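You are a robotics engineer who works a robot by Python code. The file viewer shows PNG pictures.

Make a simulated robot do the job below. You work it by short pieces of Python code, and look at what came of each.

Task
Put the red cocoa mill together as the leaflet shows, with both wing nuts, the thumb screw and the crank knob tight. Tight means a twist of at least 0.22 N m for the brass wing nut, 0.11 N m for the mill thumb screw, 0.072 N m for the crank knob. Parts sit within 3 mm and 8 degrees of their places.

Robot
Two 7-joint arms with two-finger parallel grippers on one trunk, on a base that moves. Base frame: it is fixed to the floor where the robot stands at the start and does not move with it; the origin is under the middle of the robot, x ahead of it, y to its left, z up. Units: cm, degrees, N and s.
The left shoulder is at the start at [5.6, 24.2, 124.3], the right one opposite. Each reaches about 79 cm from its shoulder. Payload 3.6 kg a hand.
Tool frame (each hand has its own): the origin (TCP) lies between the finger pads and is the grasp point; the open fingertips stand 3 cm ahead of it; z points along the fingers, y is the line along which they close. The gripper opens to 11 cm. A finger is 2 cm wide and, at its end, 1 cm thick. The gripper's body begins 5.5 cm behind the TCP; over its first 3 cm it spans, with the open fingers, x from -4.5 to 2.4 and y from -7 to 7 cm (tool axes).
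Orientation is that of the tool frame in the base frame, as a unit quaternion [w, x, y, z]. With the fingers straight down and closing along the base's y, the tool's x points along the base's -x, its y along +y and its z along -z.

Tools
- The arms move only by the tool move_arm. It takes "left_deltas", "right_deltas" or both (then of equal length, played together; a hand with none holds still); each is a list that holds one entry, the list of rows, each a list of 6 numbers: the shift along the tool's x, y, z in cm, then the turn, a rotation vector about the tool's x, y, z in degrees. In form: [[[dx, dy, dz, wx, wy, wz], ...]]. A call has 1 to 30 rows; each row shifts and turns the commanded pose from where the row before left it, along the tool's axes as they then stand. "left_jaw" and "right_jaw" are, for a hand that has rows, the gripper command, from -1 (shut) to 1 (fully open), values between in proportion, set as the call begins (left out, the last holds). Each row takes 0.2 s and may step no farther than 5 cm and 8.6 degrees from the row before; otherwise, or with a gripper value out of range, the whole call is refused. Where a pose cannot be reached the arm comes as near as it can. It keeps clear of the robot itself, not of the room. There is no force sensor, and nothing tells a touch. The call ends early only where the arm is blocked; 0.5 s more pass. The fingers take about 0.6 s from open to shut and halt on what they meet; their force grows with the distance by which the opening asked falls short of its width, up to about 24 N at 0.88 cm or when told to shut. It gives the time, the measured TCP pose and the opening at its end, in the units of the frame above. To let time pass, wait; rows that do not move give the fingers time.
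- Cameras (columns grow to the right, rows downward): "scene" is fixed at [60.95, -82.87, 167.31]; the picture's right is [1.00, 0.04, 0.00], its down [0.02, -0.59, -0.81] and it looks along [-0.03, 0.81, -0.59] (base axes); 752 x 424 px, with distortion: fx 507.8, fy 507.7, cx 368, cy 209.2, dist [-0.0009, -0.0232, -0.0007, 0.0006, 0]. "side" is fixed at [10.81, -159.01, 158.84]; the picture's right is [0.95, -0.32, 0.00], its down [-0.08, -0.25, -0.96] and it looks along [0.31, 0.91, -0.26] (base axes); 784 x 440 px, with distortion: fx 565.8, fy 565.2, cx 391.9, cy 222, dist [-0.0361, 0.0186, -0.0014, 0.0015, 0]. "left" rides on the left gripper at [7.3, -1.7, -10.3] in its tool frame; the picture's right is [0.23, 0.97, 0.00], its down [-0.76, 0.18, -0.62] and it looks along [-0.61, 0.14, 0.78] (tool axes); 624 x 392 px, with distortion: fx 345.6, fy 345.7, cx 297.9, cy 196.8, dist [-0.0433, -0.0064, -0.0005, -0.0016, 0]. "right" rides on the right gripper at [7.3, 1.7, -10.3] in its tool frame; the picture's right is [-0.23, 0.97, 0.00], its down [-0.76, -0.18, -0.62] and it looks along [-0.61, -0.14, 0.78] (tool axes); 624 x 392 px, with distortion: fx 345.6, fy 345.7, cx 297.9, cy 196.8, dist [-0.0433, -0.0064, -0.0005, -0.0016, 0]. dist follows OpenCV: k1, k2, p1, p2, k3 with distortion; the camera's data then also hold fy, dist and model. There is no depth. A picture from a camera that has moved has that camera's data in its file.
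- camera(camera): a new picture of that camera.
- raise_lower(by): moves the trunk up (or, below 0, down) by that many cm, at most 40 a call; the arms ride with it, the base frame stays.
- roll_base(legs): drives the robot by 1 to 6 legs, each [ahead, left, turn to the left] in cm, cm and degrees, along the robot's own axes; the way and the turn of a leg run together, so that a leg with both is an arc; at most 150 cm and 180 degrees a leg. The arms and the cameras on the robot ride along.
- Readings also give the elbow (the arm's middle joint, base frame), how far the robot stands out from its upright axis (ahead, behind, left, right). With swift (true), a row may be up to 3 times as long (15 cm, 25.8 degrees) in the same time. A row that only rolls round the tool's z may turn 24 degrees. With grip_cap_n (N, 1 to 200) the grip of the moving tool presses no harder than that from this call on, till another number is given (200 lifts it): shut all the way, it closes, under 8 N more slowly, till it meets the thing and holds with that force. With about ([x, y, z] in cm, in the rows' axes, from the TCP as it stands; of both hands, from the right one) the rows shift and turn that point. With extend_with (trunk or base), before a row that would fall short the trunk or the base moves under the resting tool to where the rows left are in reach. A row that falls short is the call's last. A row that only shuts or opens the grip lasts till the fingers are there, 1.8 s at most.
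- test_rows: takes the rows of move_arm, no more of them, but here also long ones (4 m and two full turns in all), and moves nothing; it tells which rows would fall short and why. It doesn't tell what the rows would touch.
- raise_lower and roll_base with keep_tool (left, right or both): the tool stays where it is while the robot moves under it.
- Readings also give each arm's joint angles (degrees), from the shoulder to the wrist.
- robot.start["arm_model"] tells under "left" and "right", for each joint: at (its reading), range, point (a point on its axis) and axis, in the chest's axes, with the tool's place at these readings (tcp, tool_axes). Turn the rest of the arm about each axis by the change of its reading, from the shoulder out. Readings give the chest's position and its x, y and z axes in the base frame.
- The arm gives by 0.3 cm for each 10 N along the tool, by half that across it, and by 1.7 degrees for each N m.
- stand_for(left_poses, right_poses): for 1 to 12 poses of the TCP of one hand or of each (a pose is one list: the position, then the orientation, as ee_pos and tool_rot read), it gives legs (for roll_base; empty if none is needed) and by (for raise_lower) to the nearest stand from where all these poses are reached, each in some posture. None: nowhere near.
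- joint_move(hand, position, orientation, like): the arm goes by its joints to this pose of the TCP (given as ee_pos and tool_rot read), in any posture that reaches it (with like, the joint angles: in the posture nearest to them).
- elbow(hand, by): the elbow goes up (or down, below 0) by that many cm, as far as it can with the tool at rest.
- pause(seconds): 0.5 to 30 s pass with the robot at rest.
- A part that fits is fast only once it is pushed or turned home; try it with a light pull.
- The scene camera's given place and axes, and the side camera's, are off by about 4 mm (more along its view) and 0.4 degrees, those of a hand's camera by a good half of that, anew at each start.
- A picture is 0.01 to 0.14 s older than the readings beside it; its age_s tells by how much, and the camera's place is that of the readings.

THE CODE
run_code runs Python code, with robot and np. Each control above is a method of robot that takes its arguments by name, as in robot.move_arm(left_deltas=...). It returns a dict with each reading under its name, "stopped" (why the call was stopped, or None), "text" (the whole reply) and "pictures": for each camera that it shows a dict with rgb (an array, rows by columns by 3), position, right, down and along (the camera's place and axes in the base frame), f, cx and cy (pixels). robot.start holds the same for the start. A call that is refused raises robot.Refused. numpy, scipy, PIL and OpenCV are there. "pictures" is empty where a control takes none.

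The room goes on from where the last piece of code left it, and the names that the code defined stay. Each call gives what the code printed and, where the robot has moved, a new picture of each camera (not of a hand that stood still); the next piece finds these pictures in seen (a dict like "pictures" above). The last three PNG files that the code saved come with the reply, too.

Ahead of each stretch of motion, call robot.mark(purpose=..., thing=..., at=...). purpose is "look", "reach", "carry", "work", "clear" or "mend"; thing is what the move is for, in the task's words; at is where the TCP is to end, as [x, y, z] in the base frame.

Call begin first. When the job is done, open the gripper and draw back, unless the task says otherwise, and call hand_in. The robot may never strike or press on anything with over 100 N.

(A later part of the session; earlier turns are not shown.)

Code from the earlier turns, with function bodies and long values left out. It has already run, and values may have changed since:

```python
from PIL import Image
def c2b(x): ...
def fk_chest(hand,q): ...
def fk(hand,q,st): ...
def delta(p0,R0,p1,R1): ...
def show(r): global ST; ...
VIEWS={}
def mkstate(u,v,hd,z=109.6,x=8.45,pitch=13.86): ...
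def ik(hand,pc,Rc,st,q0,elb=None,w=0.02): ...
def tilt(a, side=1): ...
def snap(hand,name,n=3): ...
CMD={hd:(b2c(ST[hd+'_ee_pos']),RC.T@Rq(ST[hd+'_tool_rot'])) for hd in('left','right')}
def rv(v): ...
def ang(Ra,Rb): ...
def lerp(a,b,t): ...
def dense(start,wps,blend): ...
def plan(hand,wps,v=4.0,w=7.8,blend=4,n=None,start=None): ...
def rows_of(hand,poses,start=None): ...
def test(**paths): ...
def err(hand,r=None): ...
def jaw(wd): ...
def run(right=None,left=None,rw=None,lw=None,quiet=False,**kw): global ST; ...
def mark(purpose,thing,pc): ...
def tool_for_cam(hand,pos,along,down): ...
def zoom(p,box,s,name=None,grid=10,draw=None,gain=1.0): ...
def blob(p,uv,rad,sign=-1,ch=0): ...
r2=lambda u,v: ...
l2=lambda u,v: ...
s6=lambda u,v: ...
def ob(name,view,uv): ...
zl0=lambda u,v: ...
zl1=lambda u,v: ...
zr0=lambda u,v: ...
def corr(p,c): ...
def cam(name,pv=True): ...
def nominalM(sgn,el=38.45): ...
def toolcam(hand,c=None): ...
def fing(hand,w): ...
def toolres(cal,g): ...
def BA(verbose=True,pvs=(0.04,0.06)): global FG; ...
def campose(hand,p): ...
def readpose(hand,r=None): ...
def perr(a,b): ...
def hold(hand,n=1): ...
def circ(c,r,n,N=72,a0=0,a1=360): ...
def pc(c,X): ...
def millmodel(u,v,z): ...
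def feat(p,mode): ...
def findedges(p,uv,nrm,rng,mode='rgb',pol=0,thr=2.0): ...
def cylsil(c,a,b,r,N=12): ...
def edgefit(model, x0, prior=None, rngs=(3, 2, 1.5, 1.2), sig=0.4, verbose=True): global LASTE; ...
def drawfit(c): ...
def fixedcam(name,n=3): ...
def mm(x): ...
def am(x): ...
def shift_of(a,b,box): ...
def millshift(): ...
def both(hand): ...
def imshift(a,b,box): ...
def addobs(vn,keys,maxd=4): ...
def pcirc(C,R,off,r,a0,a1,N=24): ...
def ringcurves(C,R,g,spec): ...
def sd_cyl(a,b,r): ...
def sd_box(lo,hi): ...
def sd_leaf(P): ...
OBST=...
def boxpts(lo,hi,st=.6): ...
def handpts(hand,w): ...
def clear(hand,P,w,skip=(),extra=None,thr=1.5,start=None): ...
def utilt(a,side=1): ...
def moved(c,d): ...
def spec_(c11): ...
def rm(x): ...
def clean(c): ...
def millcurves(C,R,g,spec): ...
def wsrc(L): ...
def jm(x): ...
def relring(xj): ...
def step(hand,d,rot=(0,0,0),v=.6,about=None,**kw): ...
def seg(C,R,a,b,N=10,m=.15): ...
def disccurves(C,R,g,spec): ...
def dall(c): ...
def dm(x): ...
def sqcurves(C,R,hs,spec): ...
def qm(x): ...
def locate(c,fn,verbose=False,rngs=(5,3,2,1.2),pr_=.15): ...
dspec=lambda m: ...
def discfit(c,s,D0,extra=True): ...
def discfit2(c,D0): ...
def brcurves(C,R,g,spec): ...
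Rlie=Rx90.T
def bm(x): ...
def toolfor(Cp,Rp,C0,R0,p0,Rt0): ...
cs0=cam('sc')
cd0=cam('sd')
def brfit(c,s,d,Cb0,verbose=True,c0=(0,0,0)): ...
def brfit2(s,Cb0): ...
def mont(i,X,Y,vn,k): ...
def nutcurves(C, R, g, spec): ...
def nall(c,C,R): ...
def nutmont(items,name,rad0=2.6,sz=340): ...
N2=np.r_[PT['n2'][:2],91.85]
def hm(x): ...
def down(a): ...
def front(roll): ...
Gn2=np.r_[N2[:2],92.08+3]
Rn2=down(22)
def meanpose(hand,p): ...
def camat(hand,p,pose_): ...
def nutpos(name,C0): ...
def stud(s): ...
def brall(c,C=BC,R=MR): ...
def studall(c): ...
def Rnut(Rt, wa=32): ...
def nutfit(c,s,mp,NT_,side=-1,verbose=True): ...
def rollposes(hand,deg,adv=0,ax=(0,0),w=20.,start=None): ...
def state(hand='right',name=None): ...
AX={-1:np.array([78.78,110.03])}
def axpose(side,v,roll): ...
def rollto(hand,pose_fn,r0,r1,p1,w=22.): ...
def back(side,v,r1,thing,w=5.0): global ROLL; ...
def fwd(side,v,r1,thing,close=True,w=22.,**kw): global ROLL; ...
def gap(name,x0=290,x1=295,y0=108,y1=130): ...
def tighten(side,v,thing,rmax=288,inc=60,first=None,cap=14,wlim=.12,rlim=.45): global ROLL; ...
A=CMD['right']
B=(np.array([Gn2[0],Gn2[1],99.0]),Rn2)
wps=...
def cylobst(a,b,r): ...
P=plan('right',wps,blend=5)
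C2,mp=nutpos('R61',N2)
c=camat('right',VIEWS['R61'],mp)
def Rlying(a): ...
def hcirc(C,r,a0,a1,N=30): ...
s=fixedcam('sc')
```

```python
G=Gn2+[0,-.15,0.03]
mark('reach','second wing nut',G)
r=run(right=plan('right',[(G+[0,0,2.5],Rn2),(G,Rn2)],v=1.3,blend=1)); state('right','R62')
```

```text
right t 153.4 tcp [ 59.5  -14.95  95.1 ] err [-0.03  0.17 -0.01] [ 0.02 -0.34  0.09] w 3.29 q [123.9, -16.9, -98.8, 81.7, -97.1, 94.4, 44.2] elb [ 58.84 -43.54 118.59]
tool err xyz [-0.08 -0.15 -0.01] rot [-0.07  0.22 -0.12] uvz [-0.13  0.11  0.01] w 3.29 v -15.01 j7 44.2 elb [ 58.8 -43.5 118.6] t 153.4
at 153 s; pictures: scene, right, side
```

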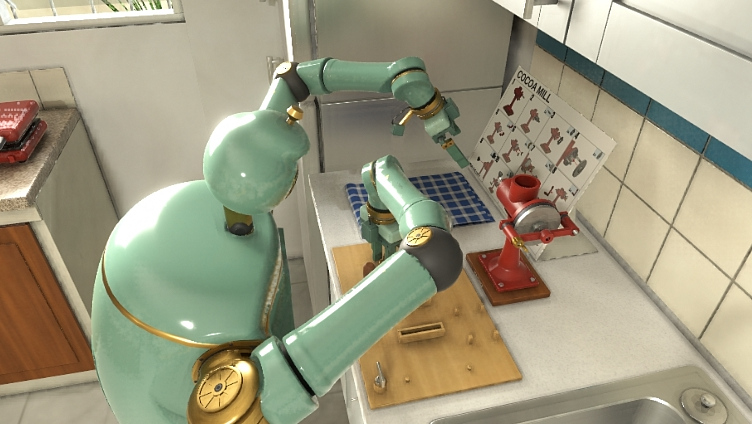

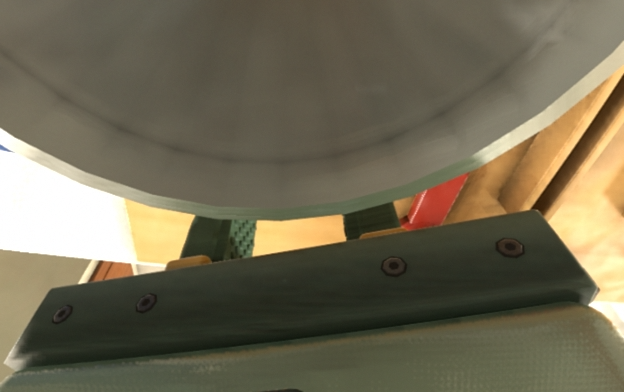

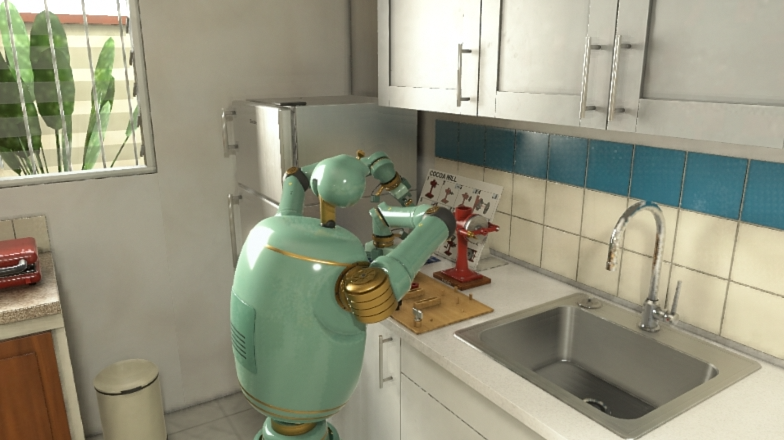

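```python
r=run(right=hold('right',1),rw=0); state('right','R63')
OBST.pop('n2',None)
AX[1]=np.array([AX[-1][0]+11.2,AX[-1][1]])
R0s=front(-60); Tn=np.array([AX[1][0],stud(1)[1]-.7-3.25,AX[1][1]]); print(Tn)
A=CMD['right']; B=(Tn,R0s)
wps=[(A[0]+[-.4,0,10.5],A[1]),(np.array([65,-33,111.5]),lerp(A,(Tn,front(0)),.55)[1]),(np.array([80,-43,111.]),front(-15)),(Tn+[0,-4,0],front(-55)),B]
P=plan('right',wps,blend=5); print(len(P)); test(right=P)
nutpts=np.array([[x_,y_,z_] for x_ in(-1.8,0,1.8) for y_ in(-1.2,0,1.2) for z_ in(1.3,3.3)])
clear('right',P,1.6,extra=nutpts,thr=2.5,skip=('board','counter'))
```

```text
right t 154.7 tcp [ 59.56 -15.1   95.25] err [0.03 0.02 0.14] [ 0.02 -0.23  0.09] w 1.6 q [123.9, -16.8, -98.9, 81.6, -97.1, 94.4, 44.0] elb [ 59.06 -43.6  118.95]
tool err xyz [ 0.02 -0.03 -0.15] rot [-0.06  0.09 -0.07] uvz [0.01 0.03 0.15] w 1.6 v -15.09 j7 44.0 elb [ 59.1 -43.6 119. ] t 154.7
[ 89.98 -37.65 110.03]
25
{'right': 25} every row is in reach
clear {('finger', 'hopper'): (2.37, 0.0), ('body', 'handle'): (1.56, 0.0), ('body', 'hopper'): (0.97, 0.0), ('held', 'hopper'): (1.72, 1.5), ('finger', 'n1on'): (1.62, 14.5), ('held', 'n1on'): (1.74, 14.5), ('finger', 'stud2'): (1.02, 24.5), ('held', 'stud2'): (0.65, 24.5), ('held', 'leg2'): (1.68, 24.5), ('held', 'bar'): (1.68, 24.5), ('finger', 'leg2'): (1.98, 24.5), ('finger', 'bar'): (1.98, 24.5)}
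at 155 s; pictures: scene, right, side
```

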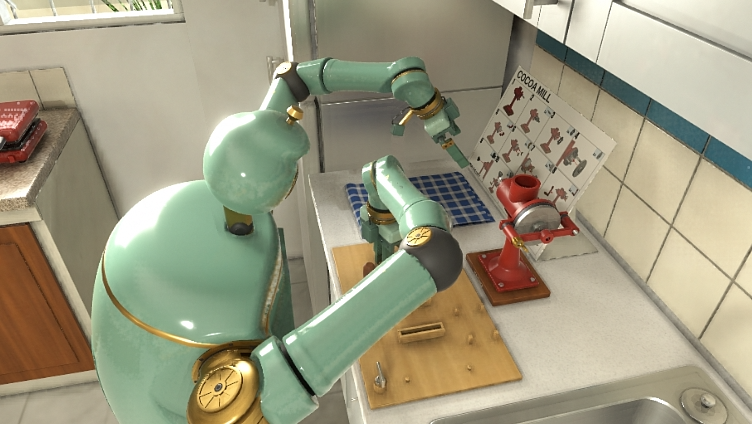

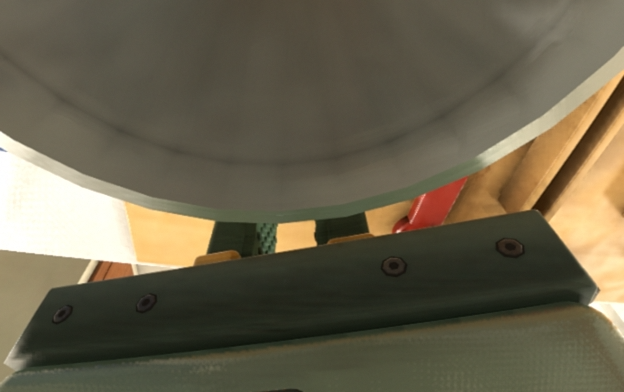

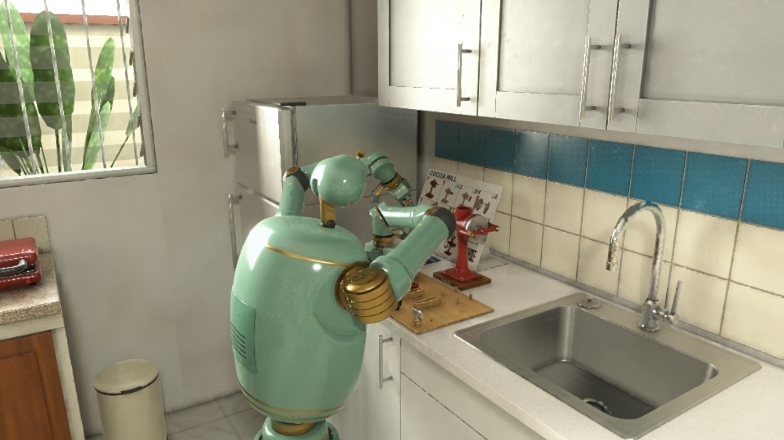

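```python
wps=[(A[0]+[-.5,0,10.5],A[1]),(np.array([64,-34.5,111.5]),lerp(A,(Tn,front(0)),.58)[1]),(np.array([79,-44,111.]),front(-15)),(Tn+[0,-4,0],front(-55)),B]
P=plan('right',wps,blend=5); print(len(P)); test(right=P)
clear('right',P,1.6,extra=nutpts,thr=2.5,skip=('board','counter'))
clear('right',[(Tn+[0,1.7,0],front(a)) for a in range(-72,290,20)],5,thr=4,start=(Tn,front(-72)))
mark('carry','second wing nut',Tn)
r=run(right=P,grip_cap_n=200); state('right','R64')
mp=meanpose('right',VIEWS['R64']); c=camat('right',VIEWS['R64'],mp); s=fixedcam('sc')
NT2=np.array([0,-.03,3.29]); Cn=mp[0]+mp[1]@NT2
zoom(c,(200,60,360,220),6,'a.png',draw=brall(c)+studall(c)+nall(c,Cn,Rnut(mp[1],-32)))
ms=moved(s,[.02,.09,-.1])
zoom(s,(510,200,610,270),11,'b.png',draw=brall(ms)+studall(ms)+nall(ms,Cn,Rnut(mp[1],-32)))
```

```text
25
{'right': 25} every row is in reach
clear {('finger', 'hopper'): (2.38, 0.0), ('body', 'handle'): (1.55, 0.0), ('body', 'hopper'): (0.98, 0.0), ('held', 'hopper'): (1.77, 1.5), ('finger', 'stud2'): (1.02, 24.5), ('held', 'stud2'): (0.65, 24.5), ('held', 'leg2'): (1.68, 24.5), ('held', 'bar'): (1.68, 24.5), ('finger', 'leg2'): (1.98, 24.5), ('finger', 'bar'): (1.98, 24.5)}
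clear {('finger', 'stud2'): (1.94, 6.5), ('finger', 'discon'): (2.91, 16.5), ('finger', 'leg2'): (1.55, 17.0), ('finger', 'bar'): (0.29, 14.5), ('finger', 'bboss'): (0.87, 14.0), ('finger', 'augsq'): (1.67, 5.0), ('finger', 'ringon'): (3.66, 18.5), ('finger', 'ringonears'): (3.66, 15.0), ('finger', 'hubon'): (1.88, 5.0)}
right t 160.2 tcp [ 89.93 -37.6  109.89] err [-0.05  0.05 -0.14] [ 0.15 -0.2  -0.16] w 1.58 q [92.5, 15.3, -49.4, 39.0, -66.8, 90.0, -163.2] elb [ 61.69 -61.72 105.27]
tool err xyz [-0.   -0.07  0.12] rot [-0.2  -0.08 -0.21] uvz [-0.04  0.12 -0.07] w 1.58 v -37.53 j7 -163.2 elb [ 61.7 -61.7 105.3] t 160.2
at 160 s; pictures: scene, right, side, a.png, b.png
```

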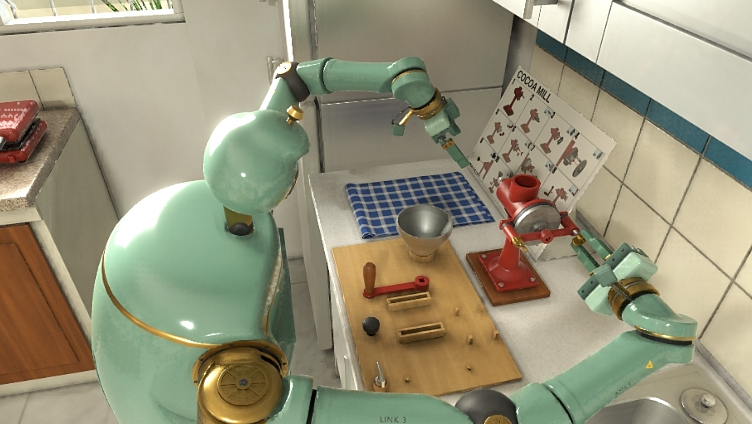

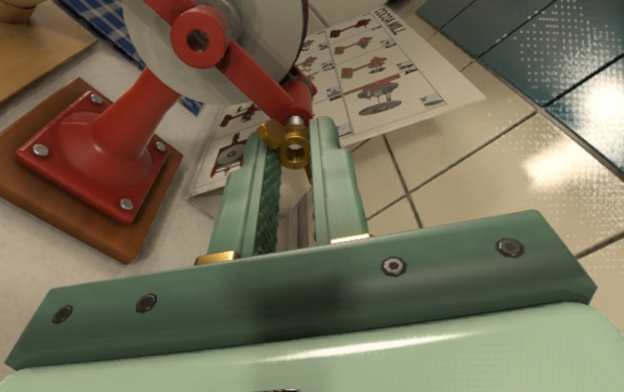

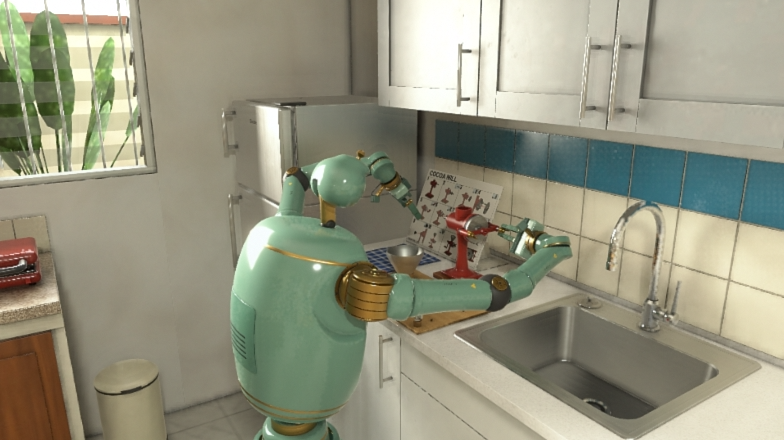

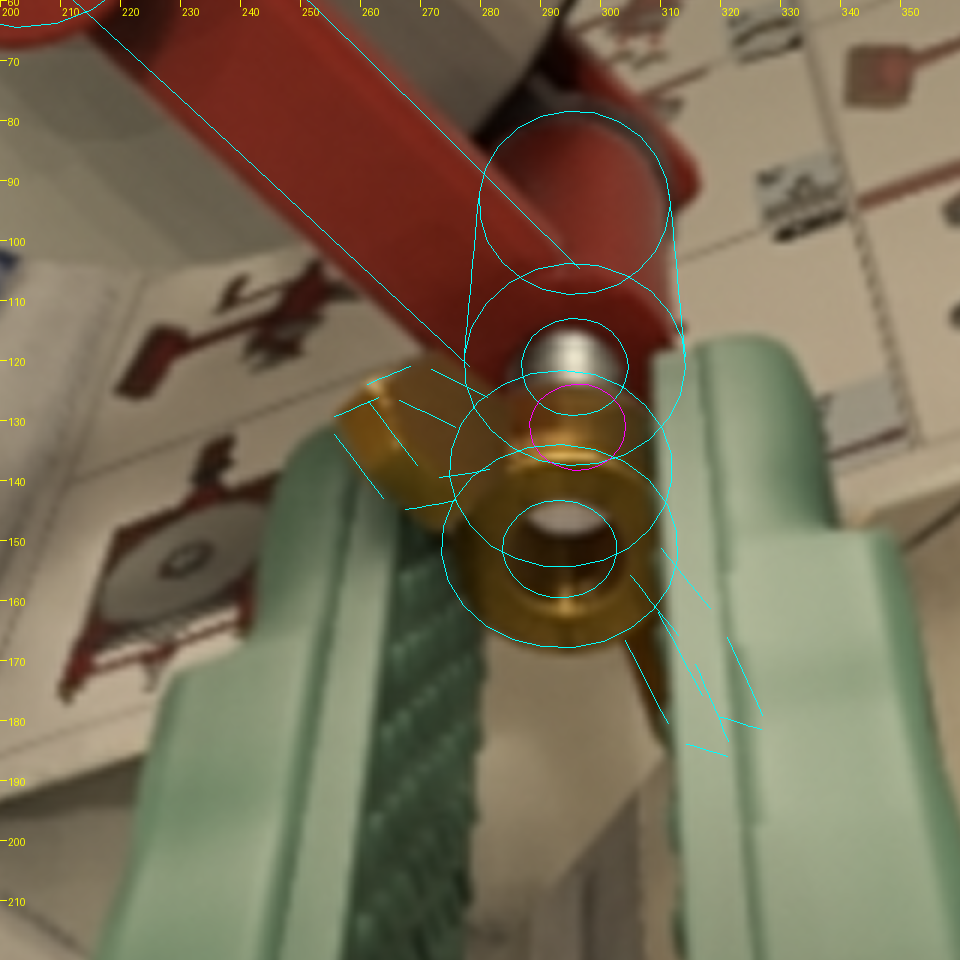

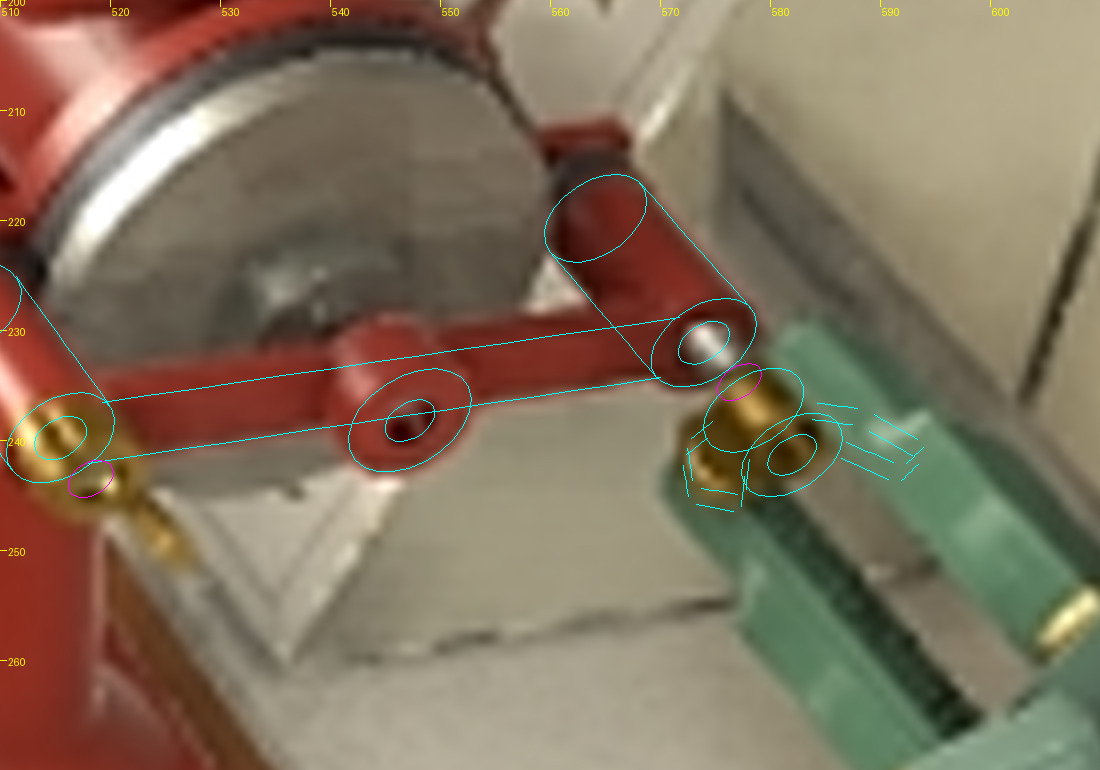

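```python
p0,R0=CMD['right']; tgt=np.array([p0[0]+.03,-36.2,p0[2]+.09])
mark('carry','second wing nut',tgt)
r=run(right=plan('right',[(p0+[.03,.25,.09],R0),(tgt,R0)],v=.35,blend=.2),quiet=True); state('right','R65')
zoom(VIEWS['R65'],(220,60,370,190),6,'a.png',gain=1.6)
test(right=rollposes('right',345,0,(0,0)))
test(right=rollposes('right',-8,0,(0,0),w=2))
```

```text
tool err xyz [-0.01 -0.06 -0.28] rot [-0.15 -0.11 -0.14] uvz [-0.02 -0.28 -0.05] w 1.58 v -36.48 j7 -162.3 elb [ 61.6 -61.2 105.4] t 161.6
{'right': 19} every row is in reach
{'right': 5} every row is in reach
at 162 s; pictures: scene, right, side, a.png
```

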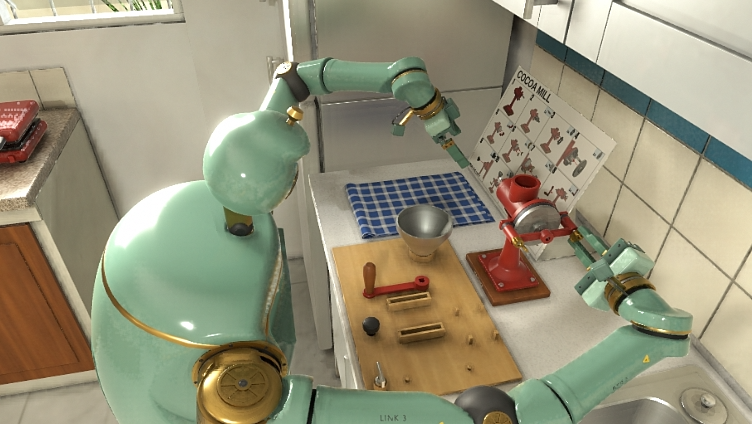

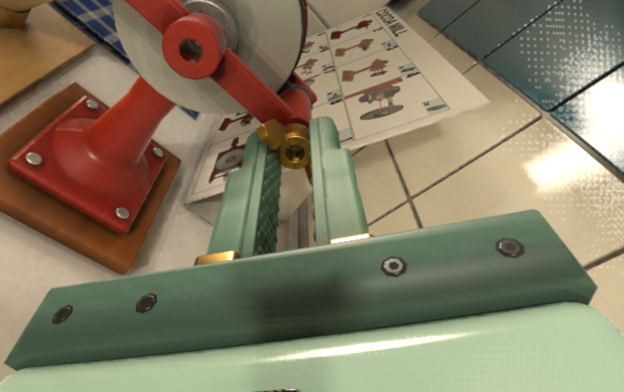

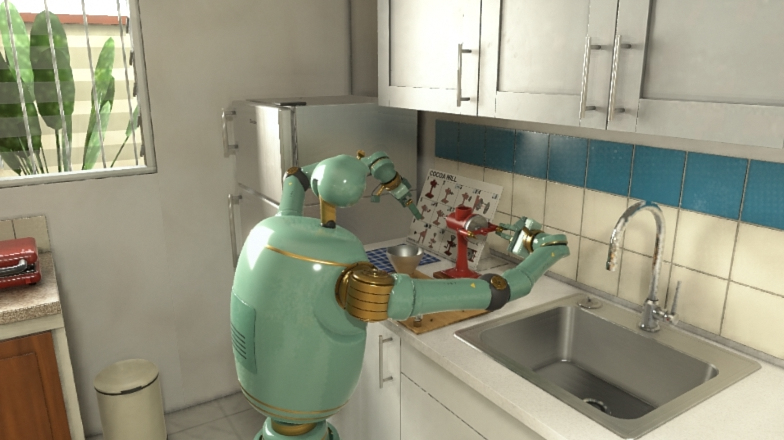

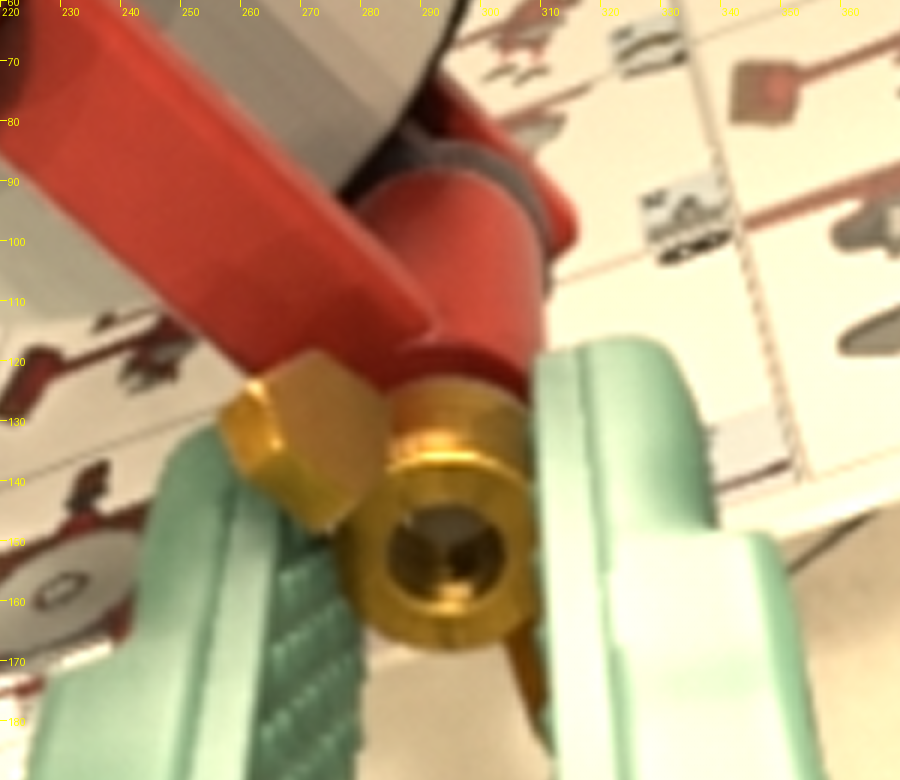

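```python
p0,R0=CMD['right']
P=[(p0+[0,.12,0],R0)]; P+=rollposes('right',343,.13,(-.05,0),w=22,start=P[-1])
mark('work','second wing nut',P[-1][0])
r=run(right=P,quiet=True); ROLL=283.; state('right','R66')
r=step('right',[0,-.7,0],v=.35,quiet=True); state('right','R67')
ims=[]
for n in('R65','R66','R67'):
    v=VIEWS[n]; sub=dict(v); a=np.asarray(v['rgb'],np.float32); sub['rgb']=255*(a/255)**.55
    ims.append(np.array(zoom(sub,(270,105,318,175),9,grid=5)))
Image.fromarray(np.hstack(ims)).save('a.png')
```

```text
tool err xyz [-0.02 -0.16 -0.33] rot [ 0.38  0.18 -0.25] uvz [-0.01 -0.33 -0.17] w 1.58 v -36.28 j7 170.9 elb [ 61.9 -62.2 109.3] t 165.6
tool err xyz [-0.03 -0.17  0.36] rot [ 0.37  0.19 -0.24] uvz [-0.    0.36 -0.17] w 1.58 v -36.29 j7 170.9 elb [ 61.9 -62.4 109.4] t 166.6
at 167 s; pictures: scene, right, side, a.png
```

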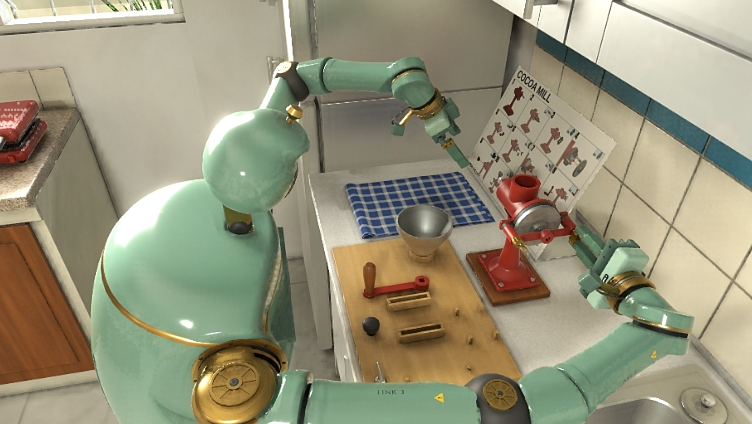

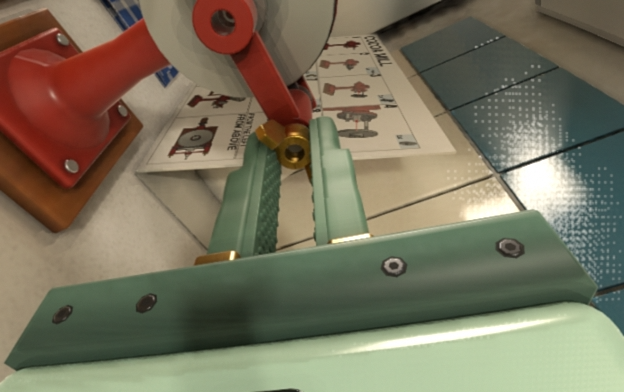

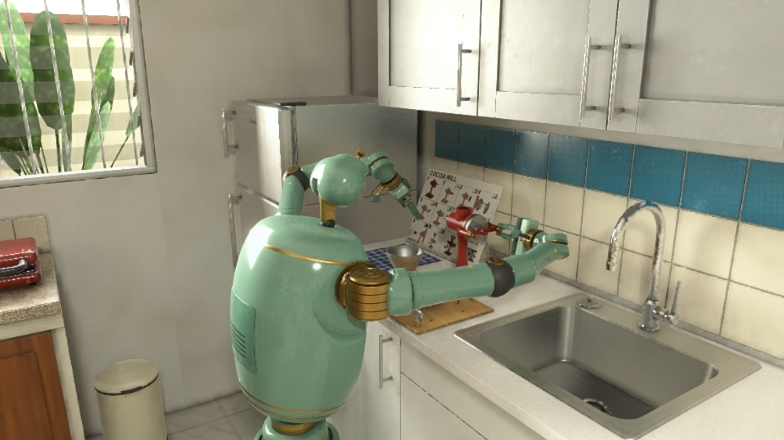

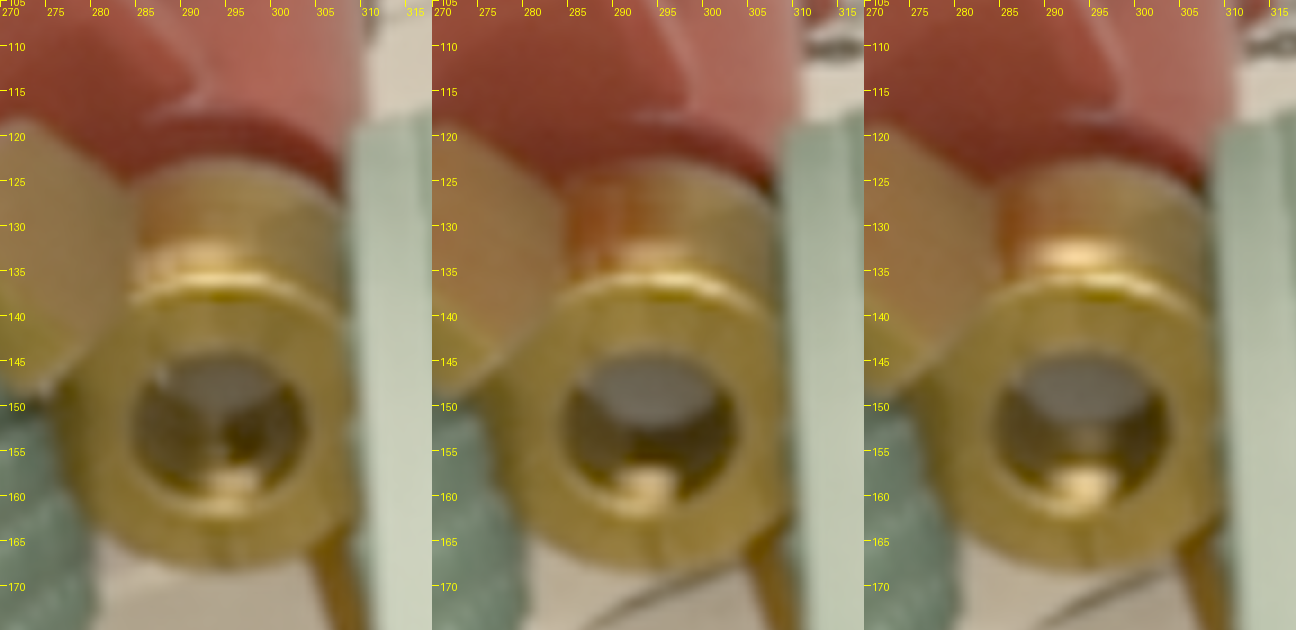

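```python
AX[1]=np.array([89.99,110.03])
def fwd(side,v,r1,thing,close=True,w=22.,**kw):
    global ROLL
    p1=axpose(side,v,r1)[0]; mark('work',thing,p1)
    r=run(right=(hold('right',1) if close else [])+rollto('right',front,ROLL,r1,p1,w),rw=0,quiet=True,**kw); ROLL=r1; return r
def back(side,v,r1,thing,w=5.0):
    global ROLL
    p1=axpose(side,v,r1)[0]; mark('work',thing,p1)
    r=run(right=hold('right',1)+rollto('right',front,ROLL,r1,p1),rw=w,quiet=True); ROLL=r1; return r
back(1,-36.3,-66,'second wing nut'); state('right','R68')
zoom(VIEWS['R68'],(220,60,370,190),6,'a.png',gain=1.6)
if not ST['stopped']:
    fwd(1,-36.2,282,'second wing nut'); state('right','R69')
    zoom(VIEWS['R69'],(220,60,370,190),6,'b.png',gain=1.6)
if not ST['stopped'] and ST['right_gripper_width']<1.7:
    back(1,-36.22,-66,'second wing nut'); state('right','R70')
    fwd(1,-36.1,282,'second wing nut'); state('right','R71')
    zoom(VIEWS['R71'],(220,60,370,190),6,'c.png',gain=1.6)
```

```text
tool err xyz [0.05 0.12 0.18] rot [-0.2  -0.04 -0.16] uvz [-0.    0.18  0.13] w 4.99 v -36.12 j7 -168.4 elb [ 61.9 -60.9 105.2] t 170.9
tool err xyz [ 0.04 -0.05  0.18] rot [0.23 0.09 0.3 ] uvz [-0.05  0.18 -0.04] w 1.58 v -36.02 j7 171.2 elb [ 61.8 -62.1 109. ] t 175.2
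tool err xyz [0.05 0.07 0.19] rot [ 0.03  0.16 -0.35] uvz [-0.02  0.19  0.09] w 5.0 v -36.03 j7 -168.7 elb [ 62.1 -60.7 105. ] t 179.5
tool err xyz [-0.07  0.03  0.25] rot [ 0.01 -0.08  0.31] uvz [0.07 0.25 0.01] w 1.56 v -35.85 j7 171.5 elb [ 61.6 -62.1 108.7] t 183.9
at 184 s; pictures: scene, right, side, a.png, b.png, c.png
```

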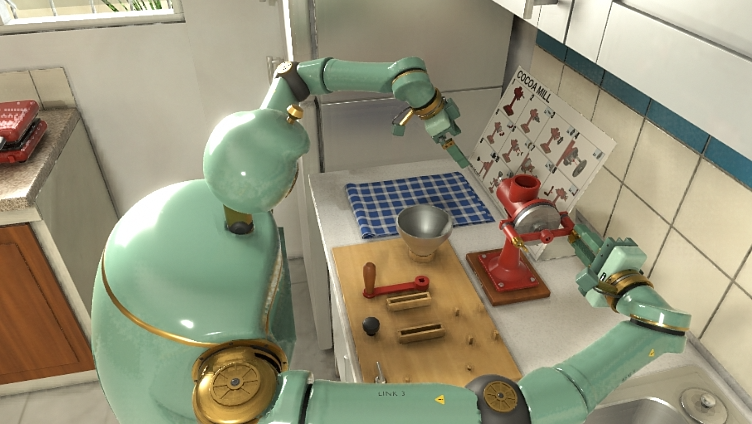

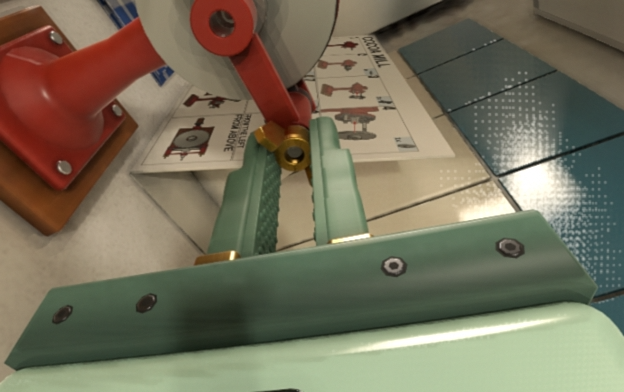

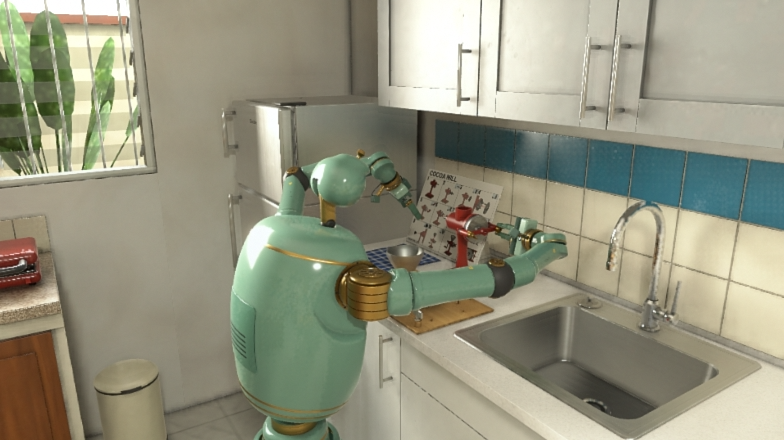

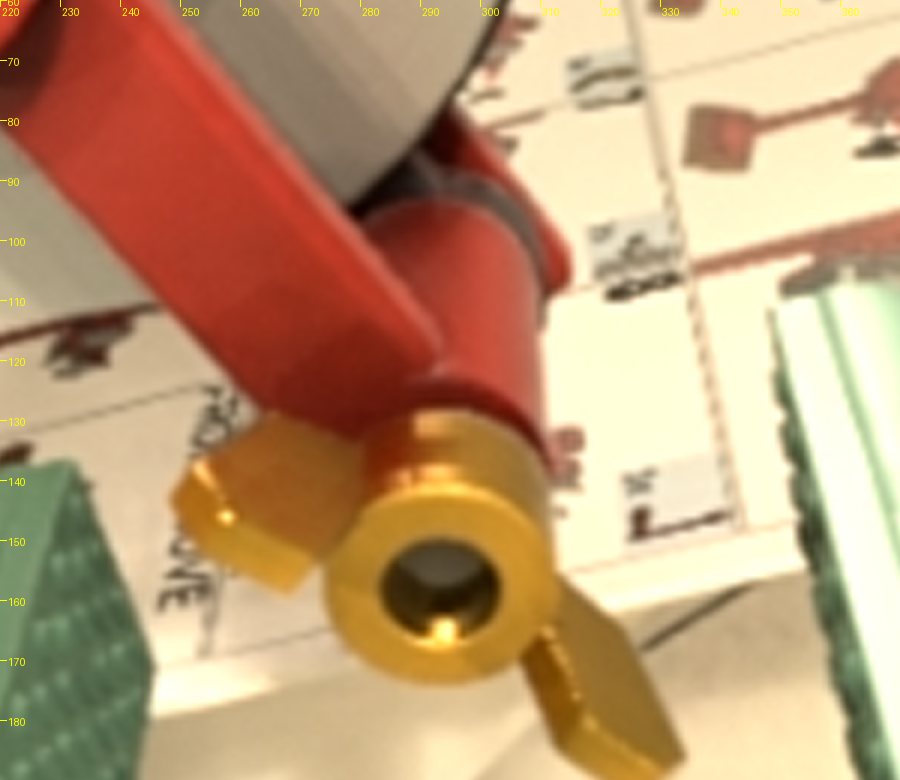

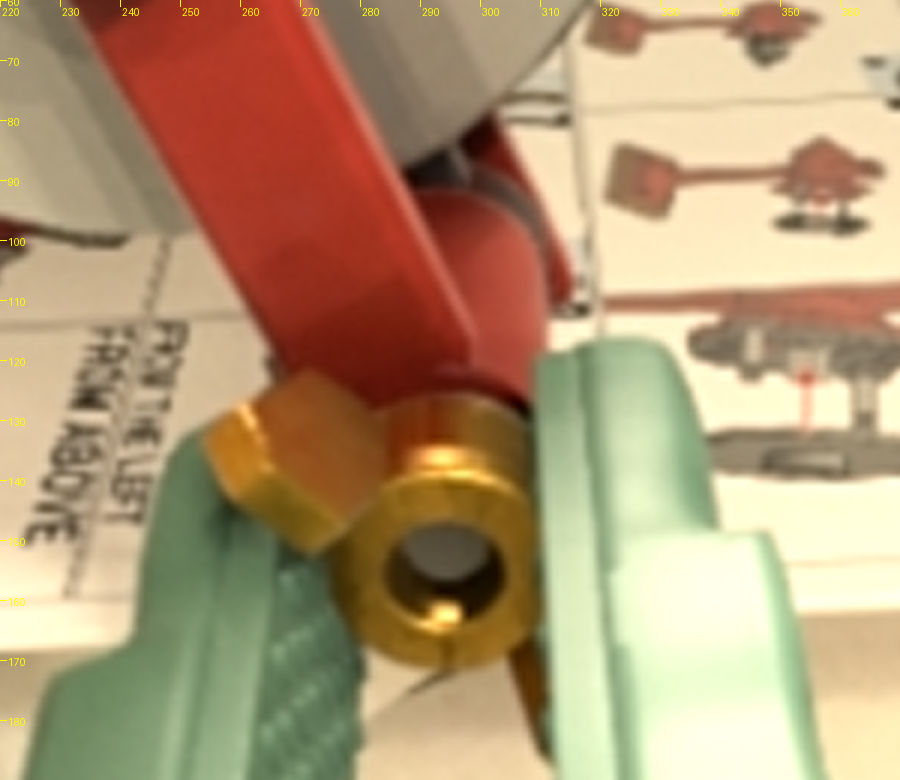

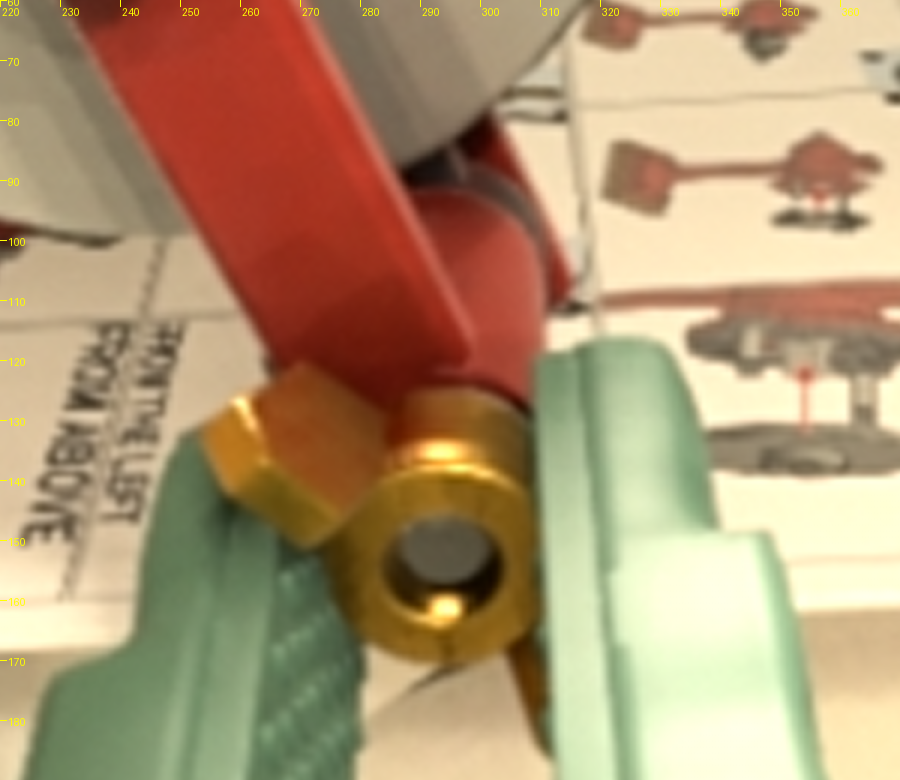

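```python
back(1,-36.3,-66,'second wing nut'); state('right','R72')
def tighten(side,v,thing,rmax=288,inc=60,first=None,cap=14,wmax=1.72,rlim=.7):
    global ROLL
    k=0
    while ROLL<rmax-1:
        r1=min(rmax,ROLL+(first if (k==0 and first) else inc)); p1=axpose(side,v,r1)[0]; mark('work',thing,p1)
        P=(hold('right',1) if k==0 and ST['right_gripper_width']>3 else [])+rollto('right',front,ROLL,r1,p1,20. if k==0 else 15.)
        run(right=P,rw=0,quiet=True,grip_cap_n=cap); ROLL=r1; k+=1
        print(ROLL,end=' '); b=state('right'); rz=(CMD['right'][1].T@b[3:])[2]
        if ST['right_gripper_width']>wmax or rz<-rlim or ST['stopped']: print('resistance'); return True
    return False
tighten(1,-36.2,'second wing nut',rmax=282,first=198,inc=50)
snap('right','R73')
zoom(VIEWS['R73'],(220,60,370,190),6,'b.png',gain=1.6)
```

```text
tool err xyz [0.06 0.12 0.25] rot [ 0.02  0.13 -0.39] uvz [-0.01  0.25  0.13] w 4.97 v -36.05 j7 -169.4 elb [ 62.  -60.5 105.4] t 188.2
132 tool err xyz [ 0.08 -0.02  0.17] rot [ 0.03 -0.01  0.09] uvz [ 0.07  0.17 -0.03] w 1.62 v -36.03 j7 26.8 elb [ 61.7 -61.1 106.7] t 192.3
182 tool err xyz [-0.02 -0.    0.22] rot [-0.03  0.07  0.16] uvz [0.   0.22 0.02] w 1.62 v -35.98 j7 75.8 elb [ 62.1 -61.9 107.2] t 193.6
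232 tool err xyz [-0.02 -0.05  0.22] rot [-0.1  -0.07 -0.2 ] uvz [ 0.04  0.22 -0.03] w 1.62 v -35.98 j7 123.8 elb [ 62.2 -62.2 107.7] t 195.0
282 tool err xyz [-0.03  0.02  0.27] rot [0.39 0.1  0.17] uvz [0.04 0.27 0.02] w 1.62 v -35.93 j7 170.7 elb [ 62.1 -62.3 109.2] t 196.3
at 196 s; pictures: scene, side, b.png
```

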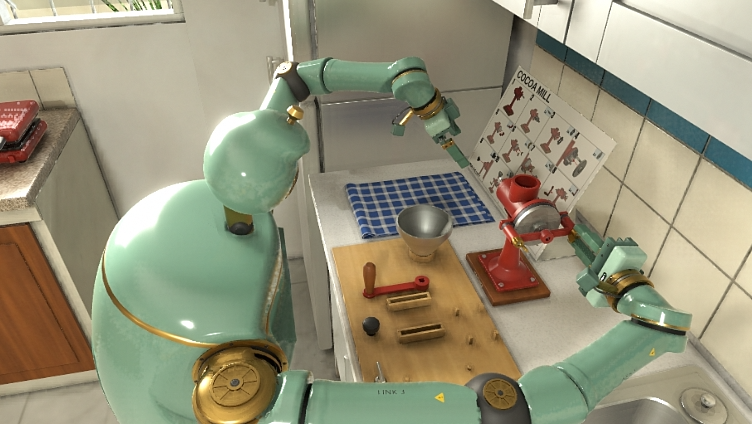

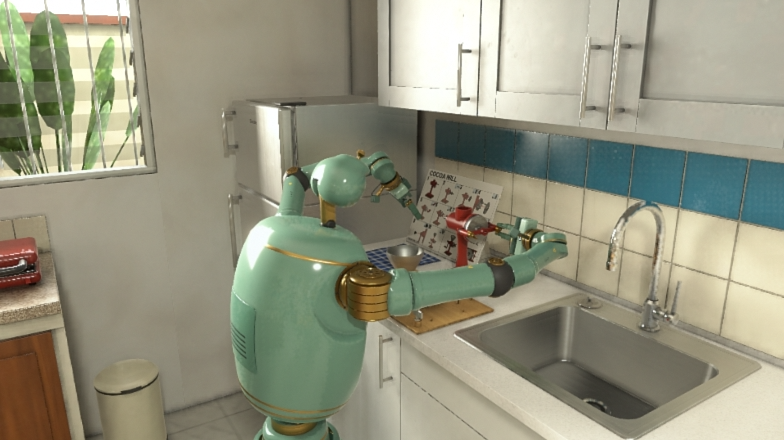

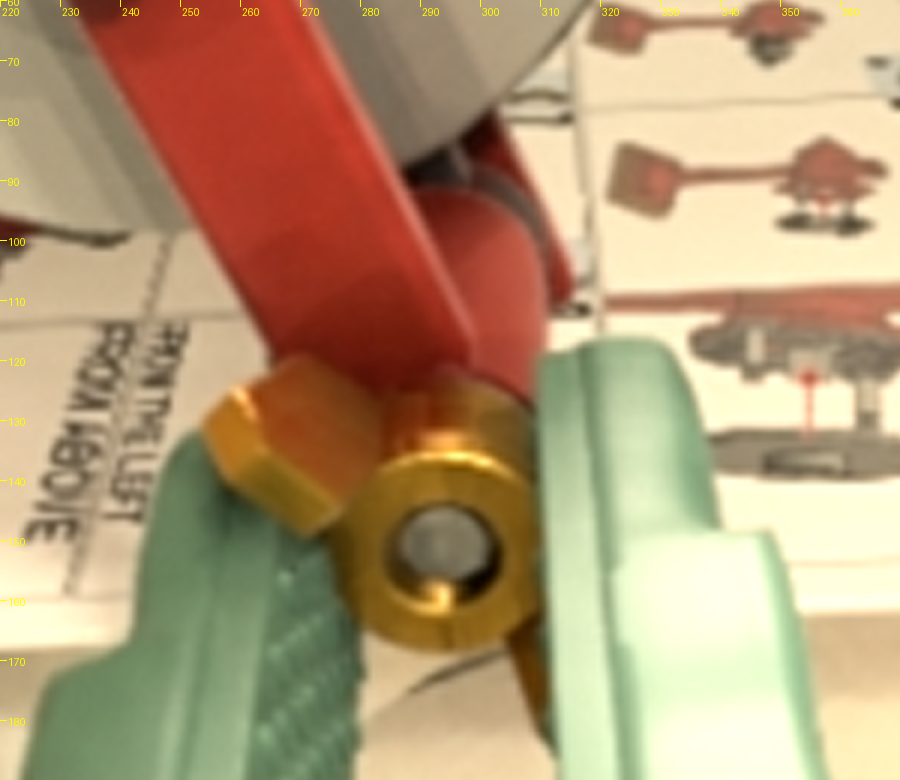

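```python
back(1,-36.3,-66,'second wing nut'); state('right','R74')
tighten(1,-36.28,'second wing nut',rmax=282,first=36,inc=35)
snap('right','R75')
zoom(VIEWS['R75'],(220,60,370,190),6,'b.png',gain=1.6)
```

```text
tool err xyz [0.01 0.03 0.15] rot [-0.18  0.01 -0.22] uvz [0.   0.15 0.03] w 5.03 v -36.15 j7 -168.4 elb [ 62.2 -60.8 105.1] t 200.6
-30 tool err xyz [-0.08  0.05  0.18] rot [ 0.17 -0.1  -0.65] uvz [ 0.09  0.18 -0.04] w 1.65 v -36.1 j7 -133.5 elb [ 61.8 -60.9 105.3] t 203.0
5 tool err xyz [ 0.15 -0.04  0.23] rot [ 0.1  -0.08 -1.53] uvz [-0.03  0.23  0.15] w 2.14 v -36.05 j7 -99.6 elb [ 61.9 -61.  105.6] t 204.1
resistance
at 204 s; pictures: scene, right, side, b.png
```

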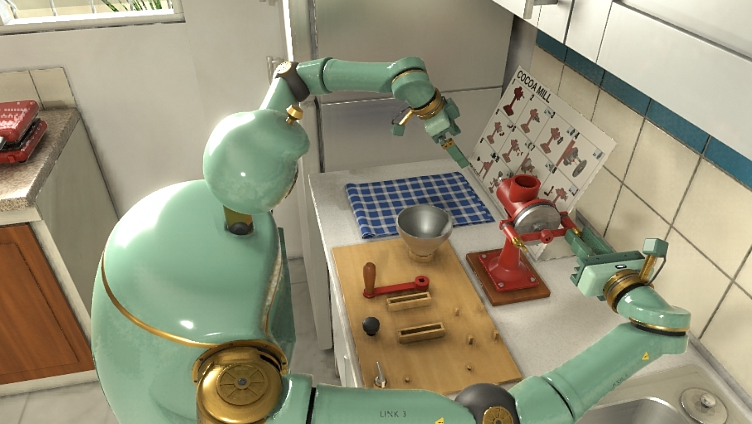

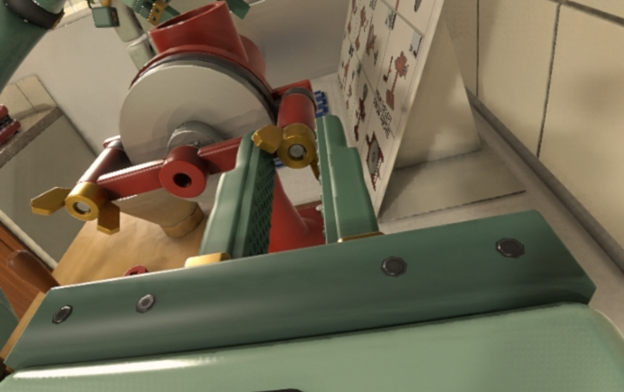

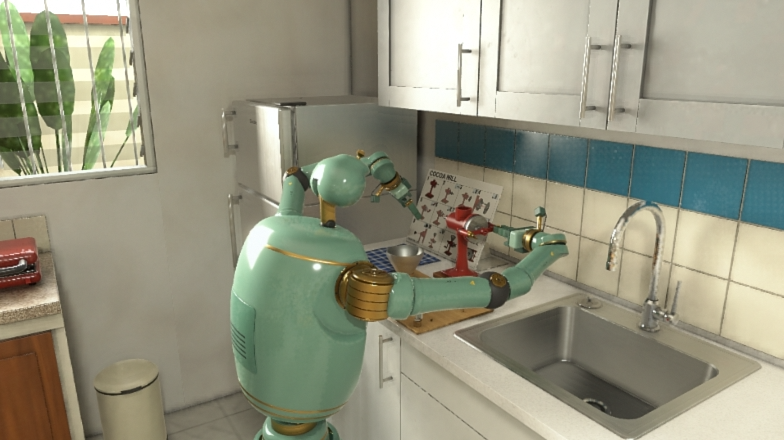

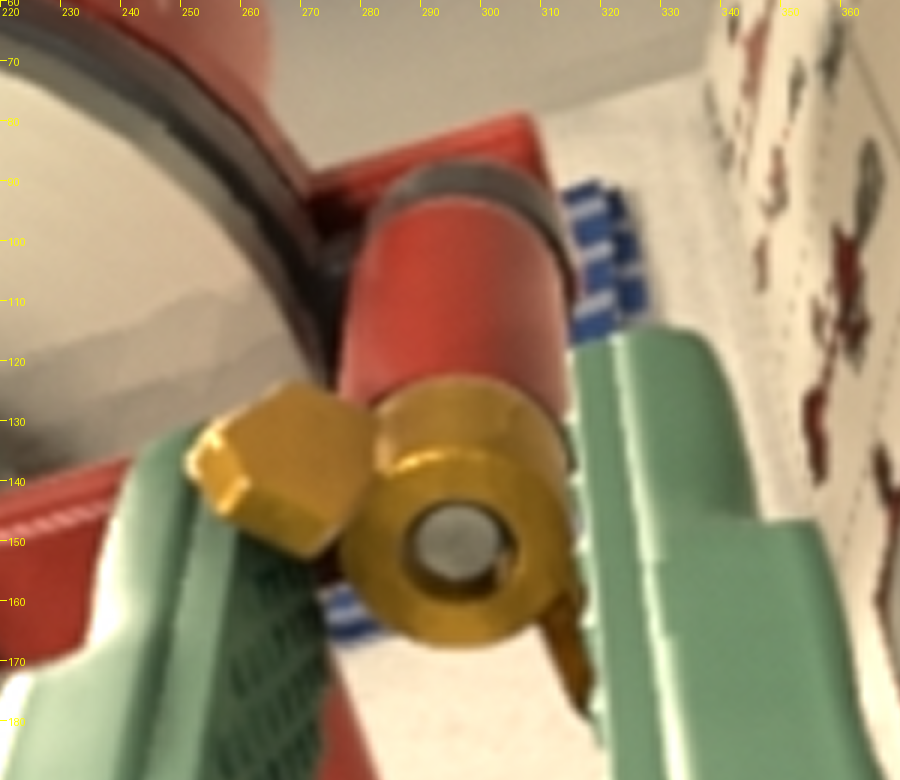

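```python
TS0=np.array([52,-43.7,96.5])
L=[]
for n,v in VIEWS.items():
    try: c=cam(n)
    except Exception as e: continue
    w=c2b(TS0)-c['position']; dep=w@c['along']
    if dep<3: continue
    uv=pc(c,TS0[None])[0]; H,W=c['rgb'].shape[:2]
    if 0<uv[0]<W and 0<uv[1]<H and abs((w@c['right'])/dep)<1.1 and abs((w@c['down'])/dep)<.7: L.append((round(dep,1),n,uv.round(0)))
print(sorted(L,key=lambda a:a[0]))
ims=[]
for dep,n,uv in sorted(L,key=lambda a:a[0])[:6]:
    c=cam(n); h=c['f']*5/dep; ims.append(np.array(zoom(c,(uv[0]-h,uv[1]-h,uv[0]+h,uv[1]+h),200/h,grid=0).resize((400,400))))
for c in (cs0,cd0):
    uv=pc(c,TS0[None])[0]; dep=(c2b(TS0)-c['position'])@c['along']; h=c['f']*5/dep; ims.append(np.array(zoom(c,(uv[0]-h,uv[1]-h,uv[0]+h,uv[1]+h),200/h,grid=0).resize((400,400))))
while len(ims)%4: ims.append(np.zeros((400,400,3),np.uint8))
Image.fromarray(np.vstack([np.hstack(ims[i:i+4]) for i in range(0,len(ims),4)])).save('a.png')
```

```text
[(np.float64(15.6), 'R29', array([103., 340.])), (np.float64(15.6), 'R31', array([110., 341.])), (np.float64(15.7), 'R30', array([109., 340.])), (np.float64(17.9), 'R37', array([332., 343.])), (np.float64(18.2), 'R28', array([139., 281.])), (np.float64(19.0), 'R32', array([151., 315.])), (np.float64(20.7), 'R19', array([593., 215.])), (np.float64(20.8), 'R36', array([332., 287.])), (np.float64(32.2), 'R12', array([  8., 317.])), (np.float64(32.3), 'R13', array([ 13., 345.])), (np.float64(32.3), 'R14', array([ 18., 373.])), (np.float64(32.4), 'R15', array([  6., 305.])), (np.float64(32.4), 'R16', array([ 18., 355.])), (np.float64(32.4), 'R34', array([ 13., 345.])), (np.float64(32.5), 'R18', array([ 22., 367.])), (np.float64(32.5), 'R26', array([ 14., 336.])), (np.float64(32.5), 'R35', array([ 19., 361.])), (np.float64(32.6), 'R17',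 array([ 22., 367.])), (np.float64(32.6), 'R33', array([ 11., 329.])), (np.float64(32.8), 'R27', array([ 22., 368.])), (np.float64(36.2), 'R2', array([344.,  13.])), (np.float64(55.1), 'L0', array([ 25., 120.])), (np.float64(57.4), 'R1', array([267., 233.])), (np.float64(68.8), 'R0', array([271., 181.])), (np.float64(83.2), 'sc', array([379., 368.])), (np.float64(150.1), 'sd', array([416., 308.]))]
at 204 s; pictures: a.png
```

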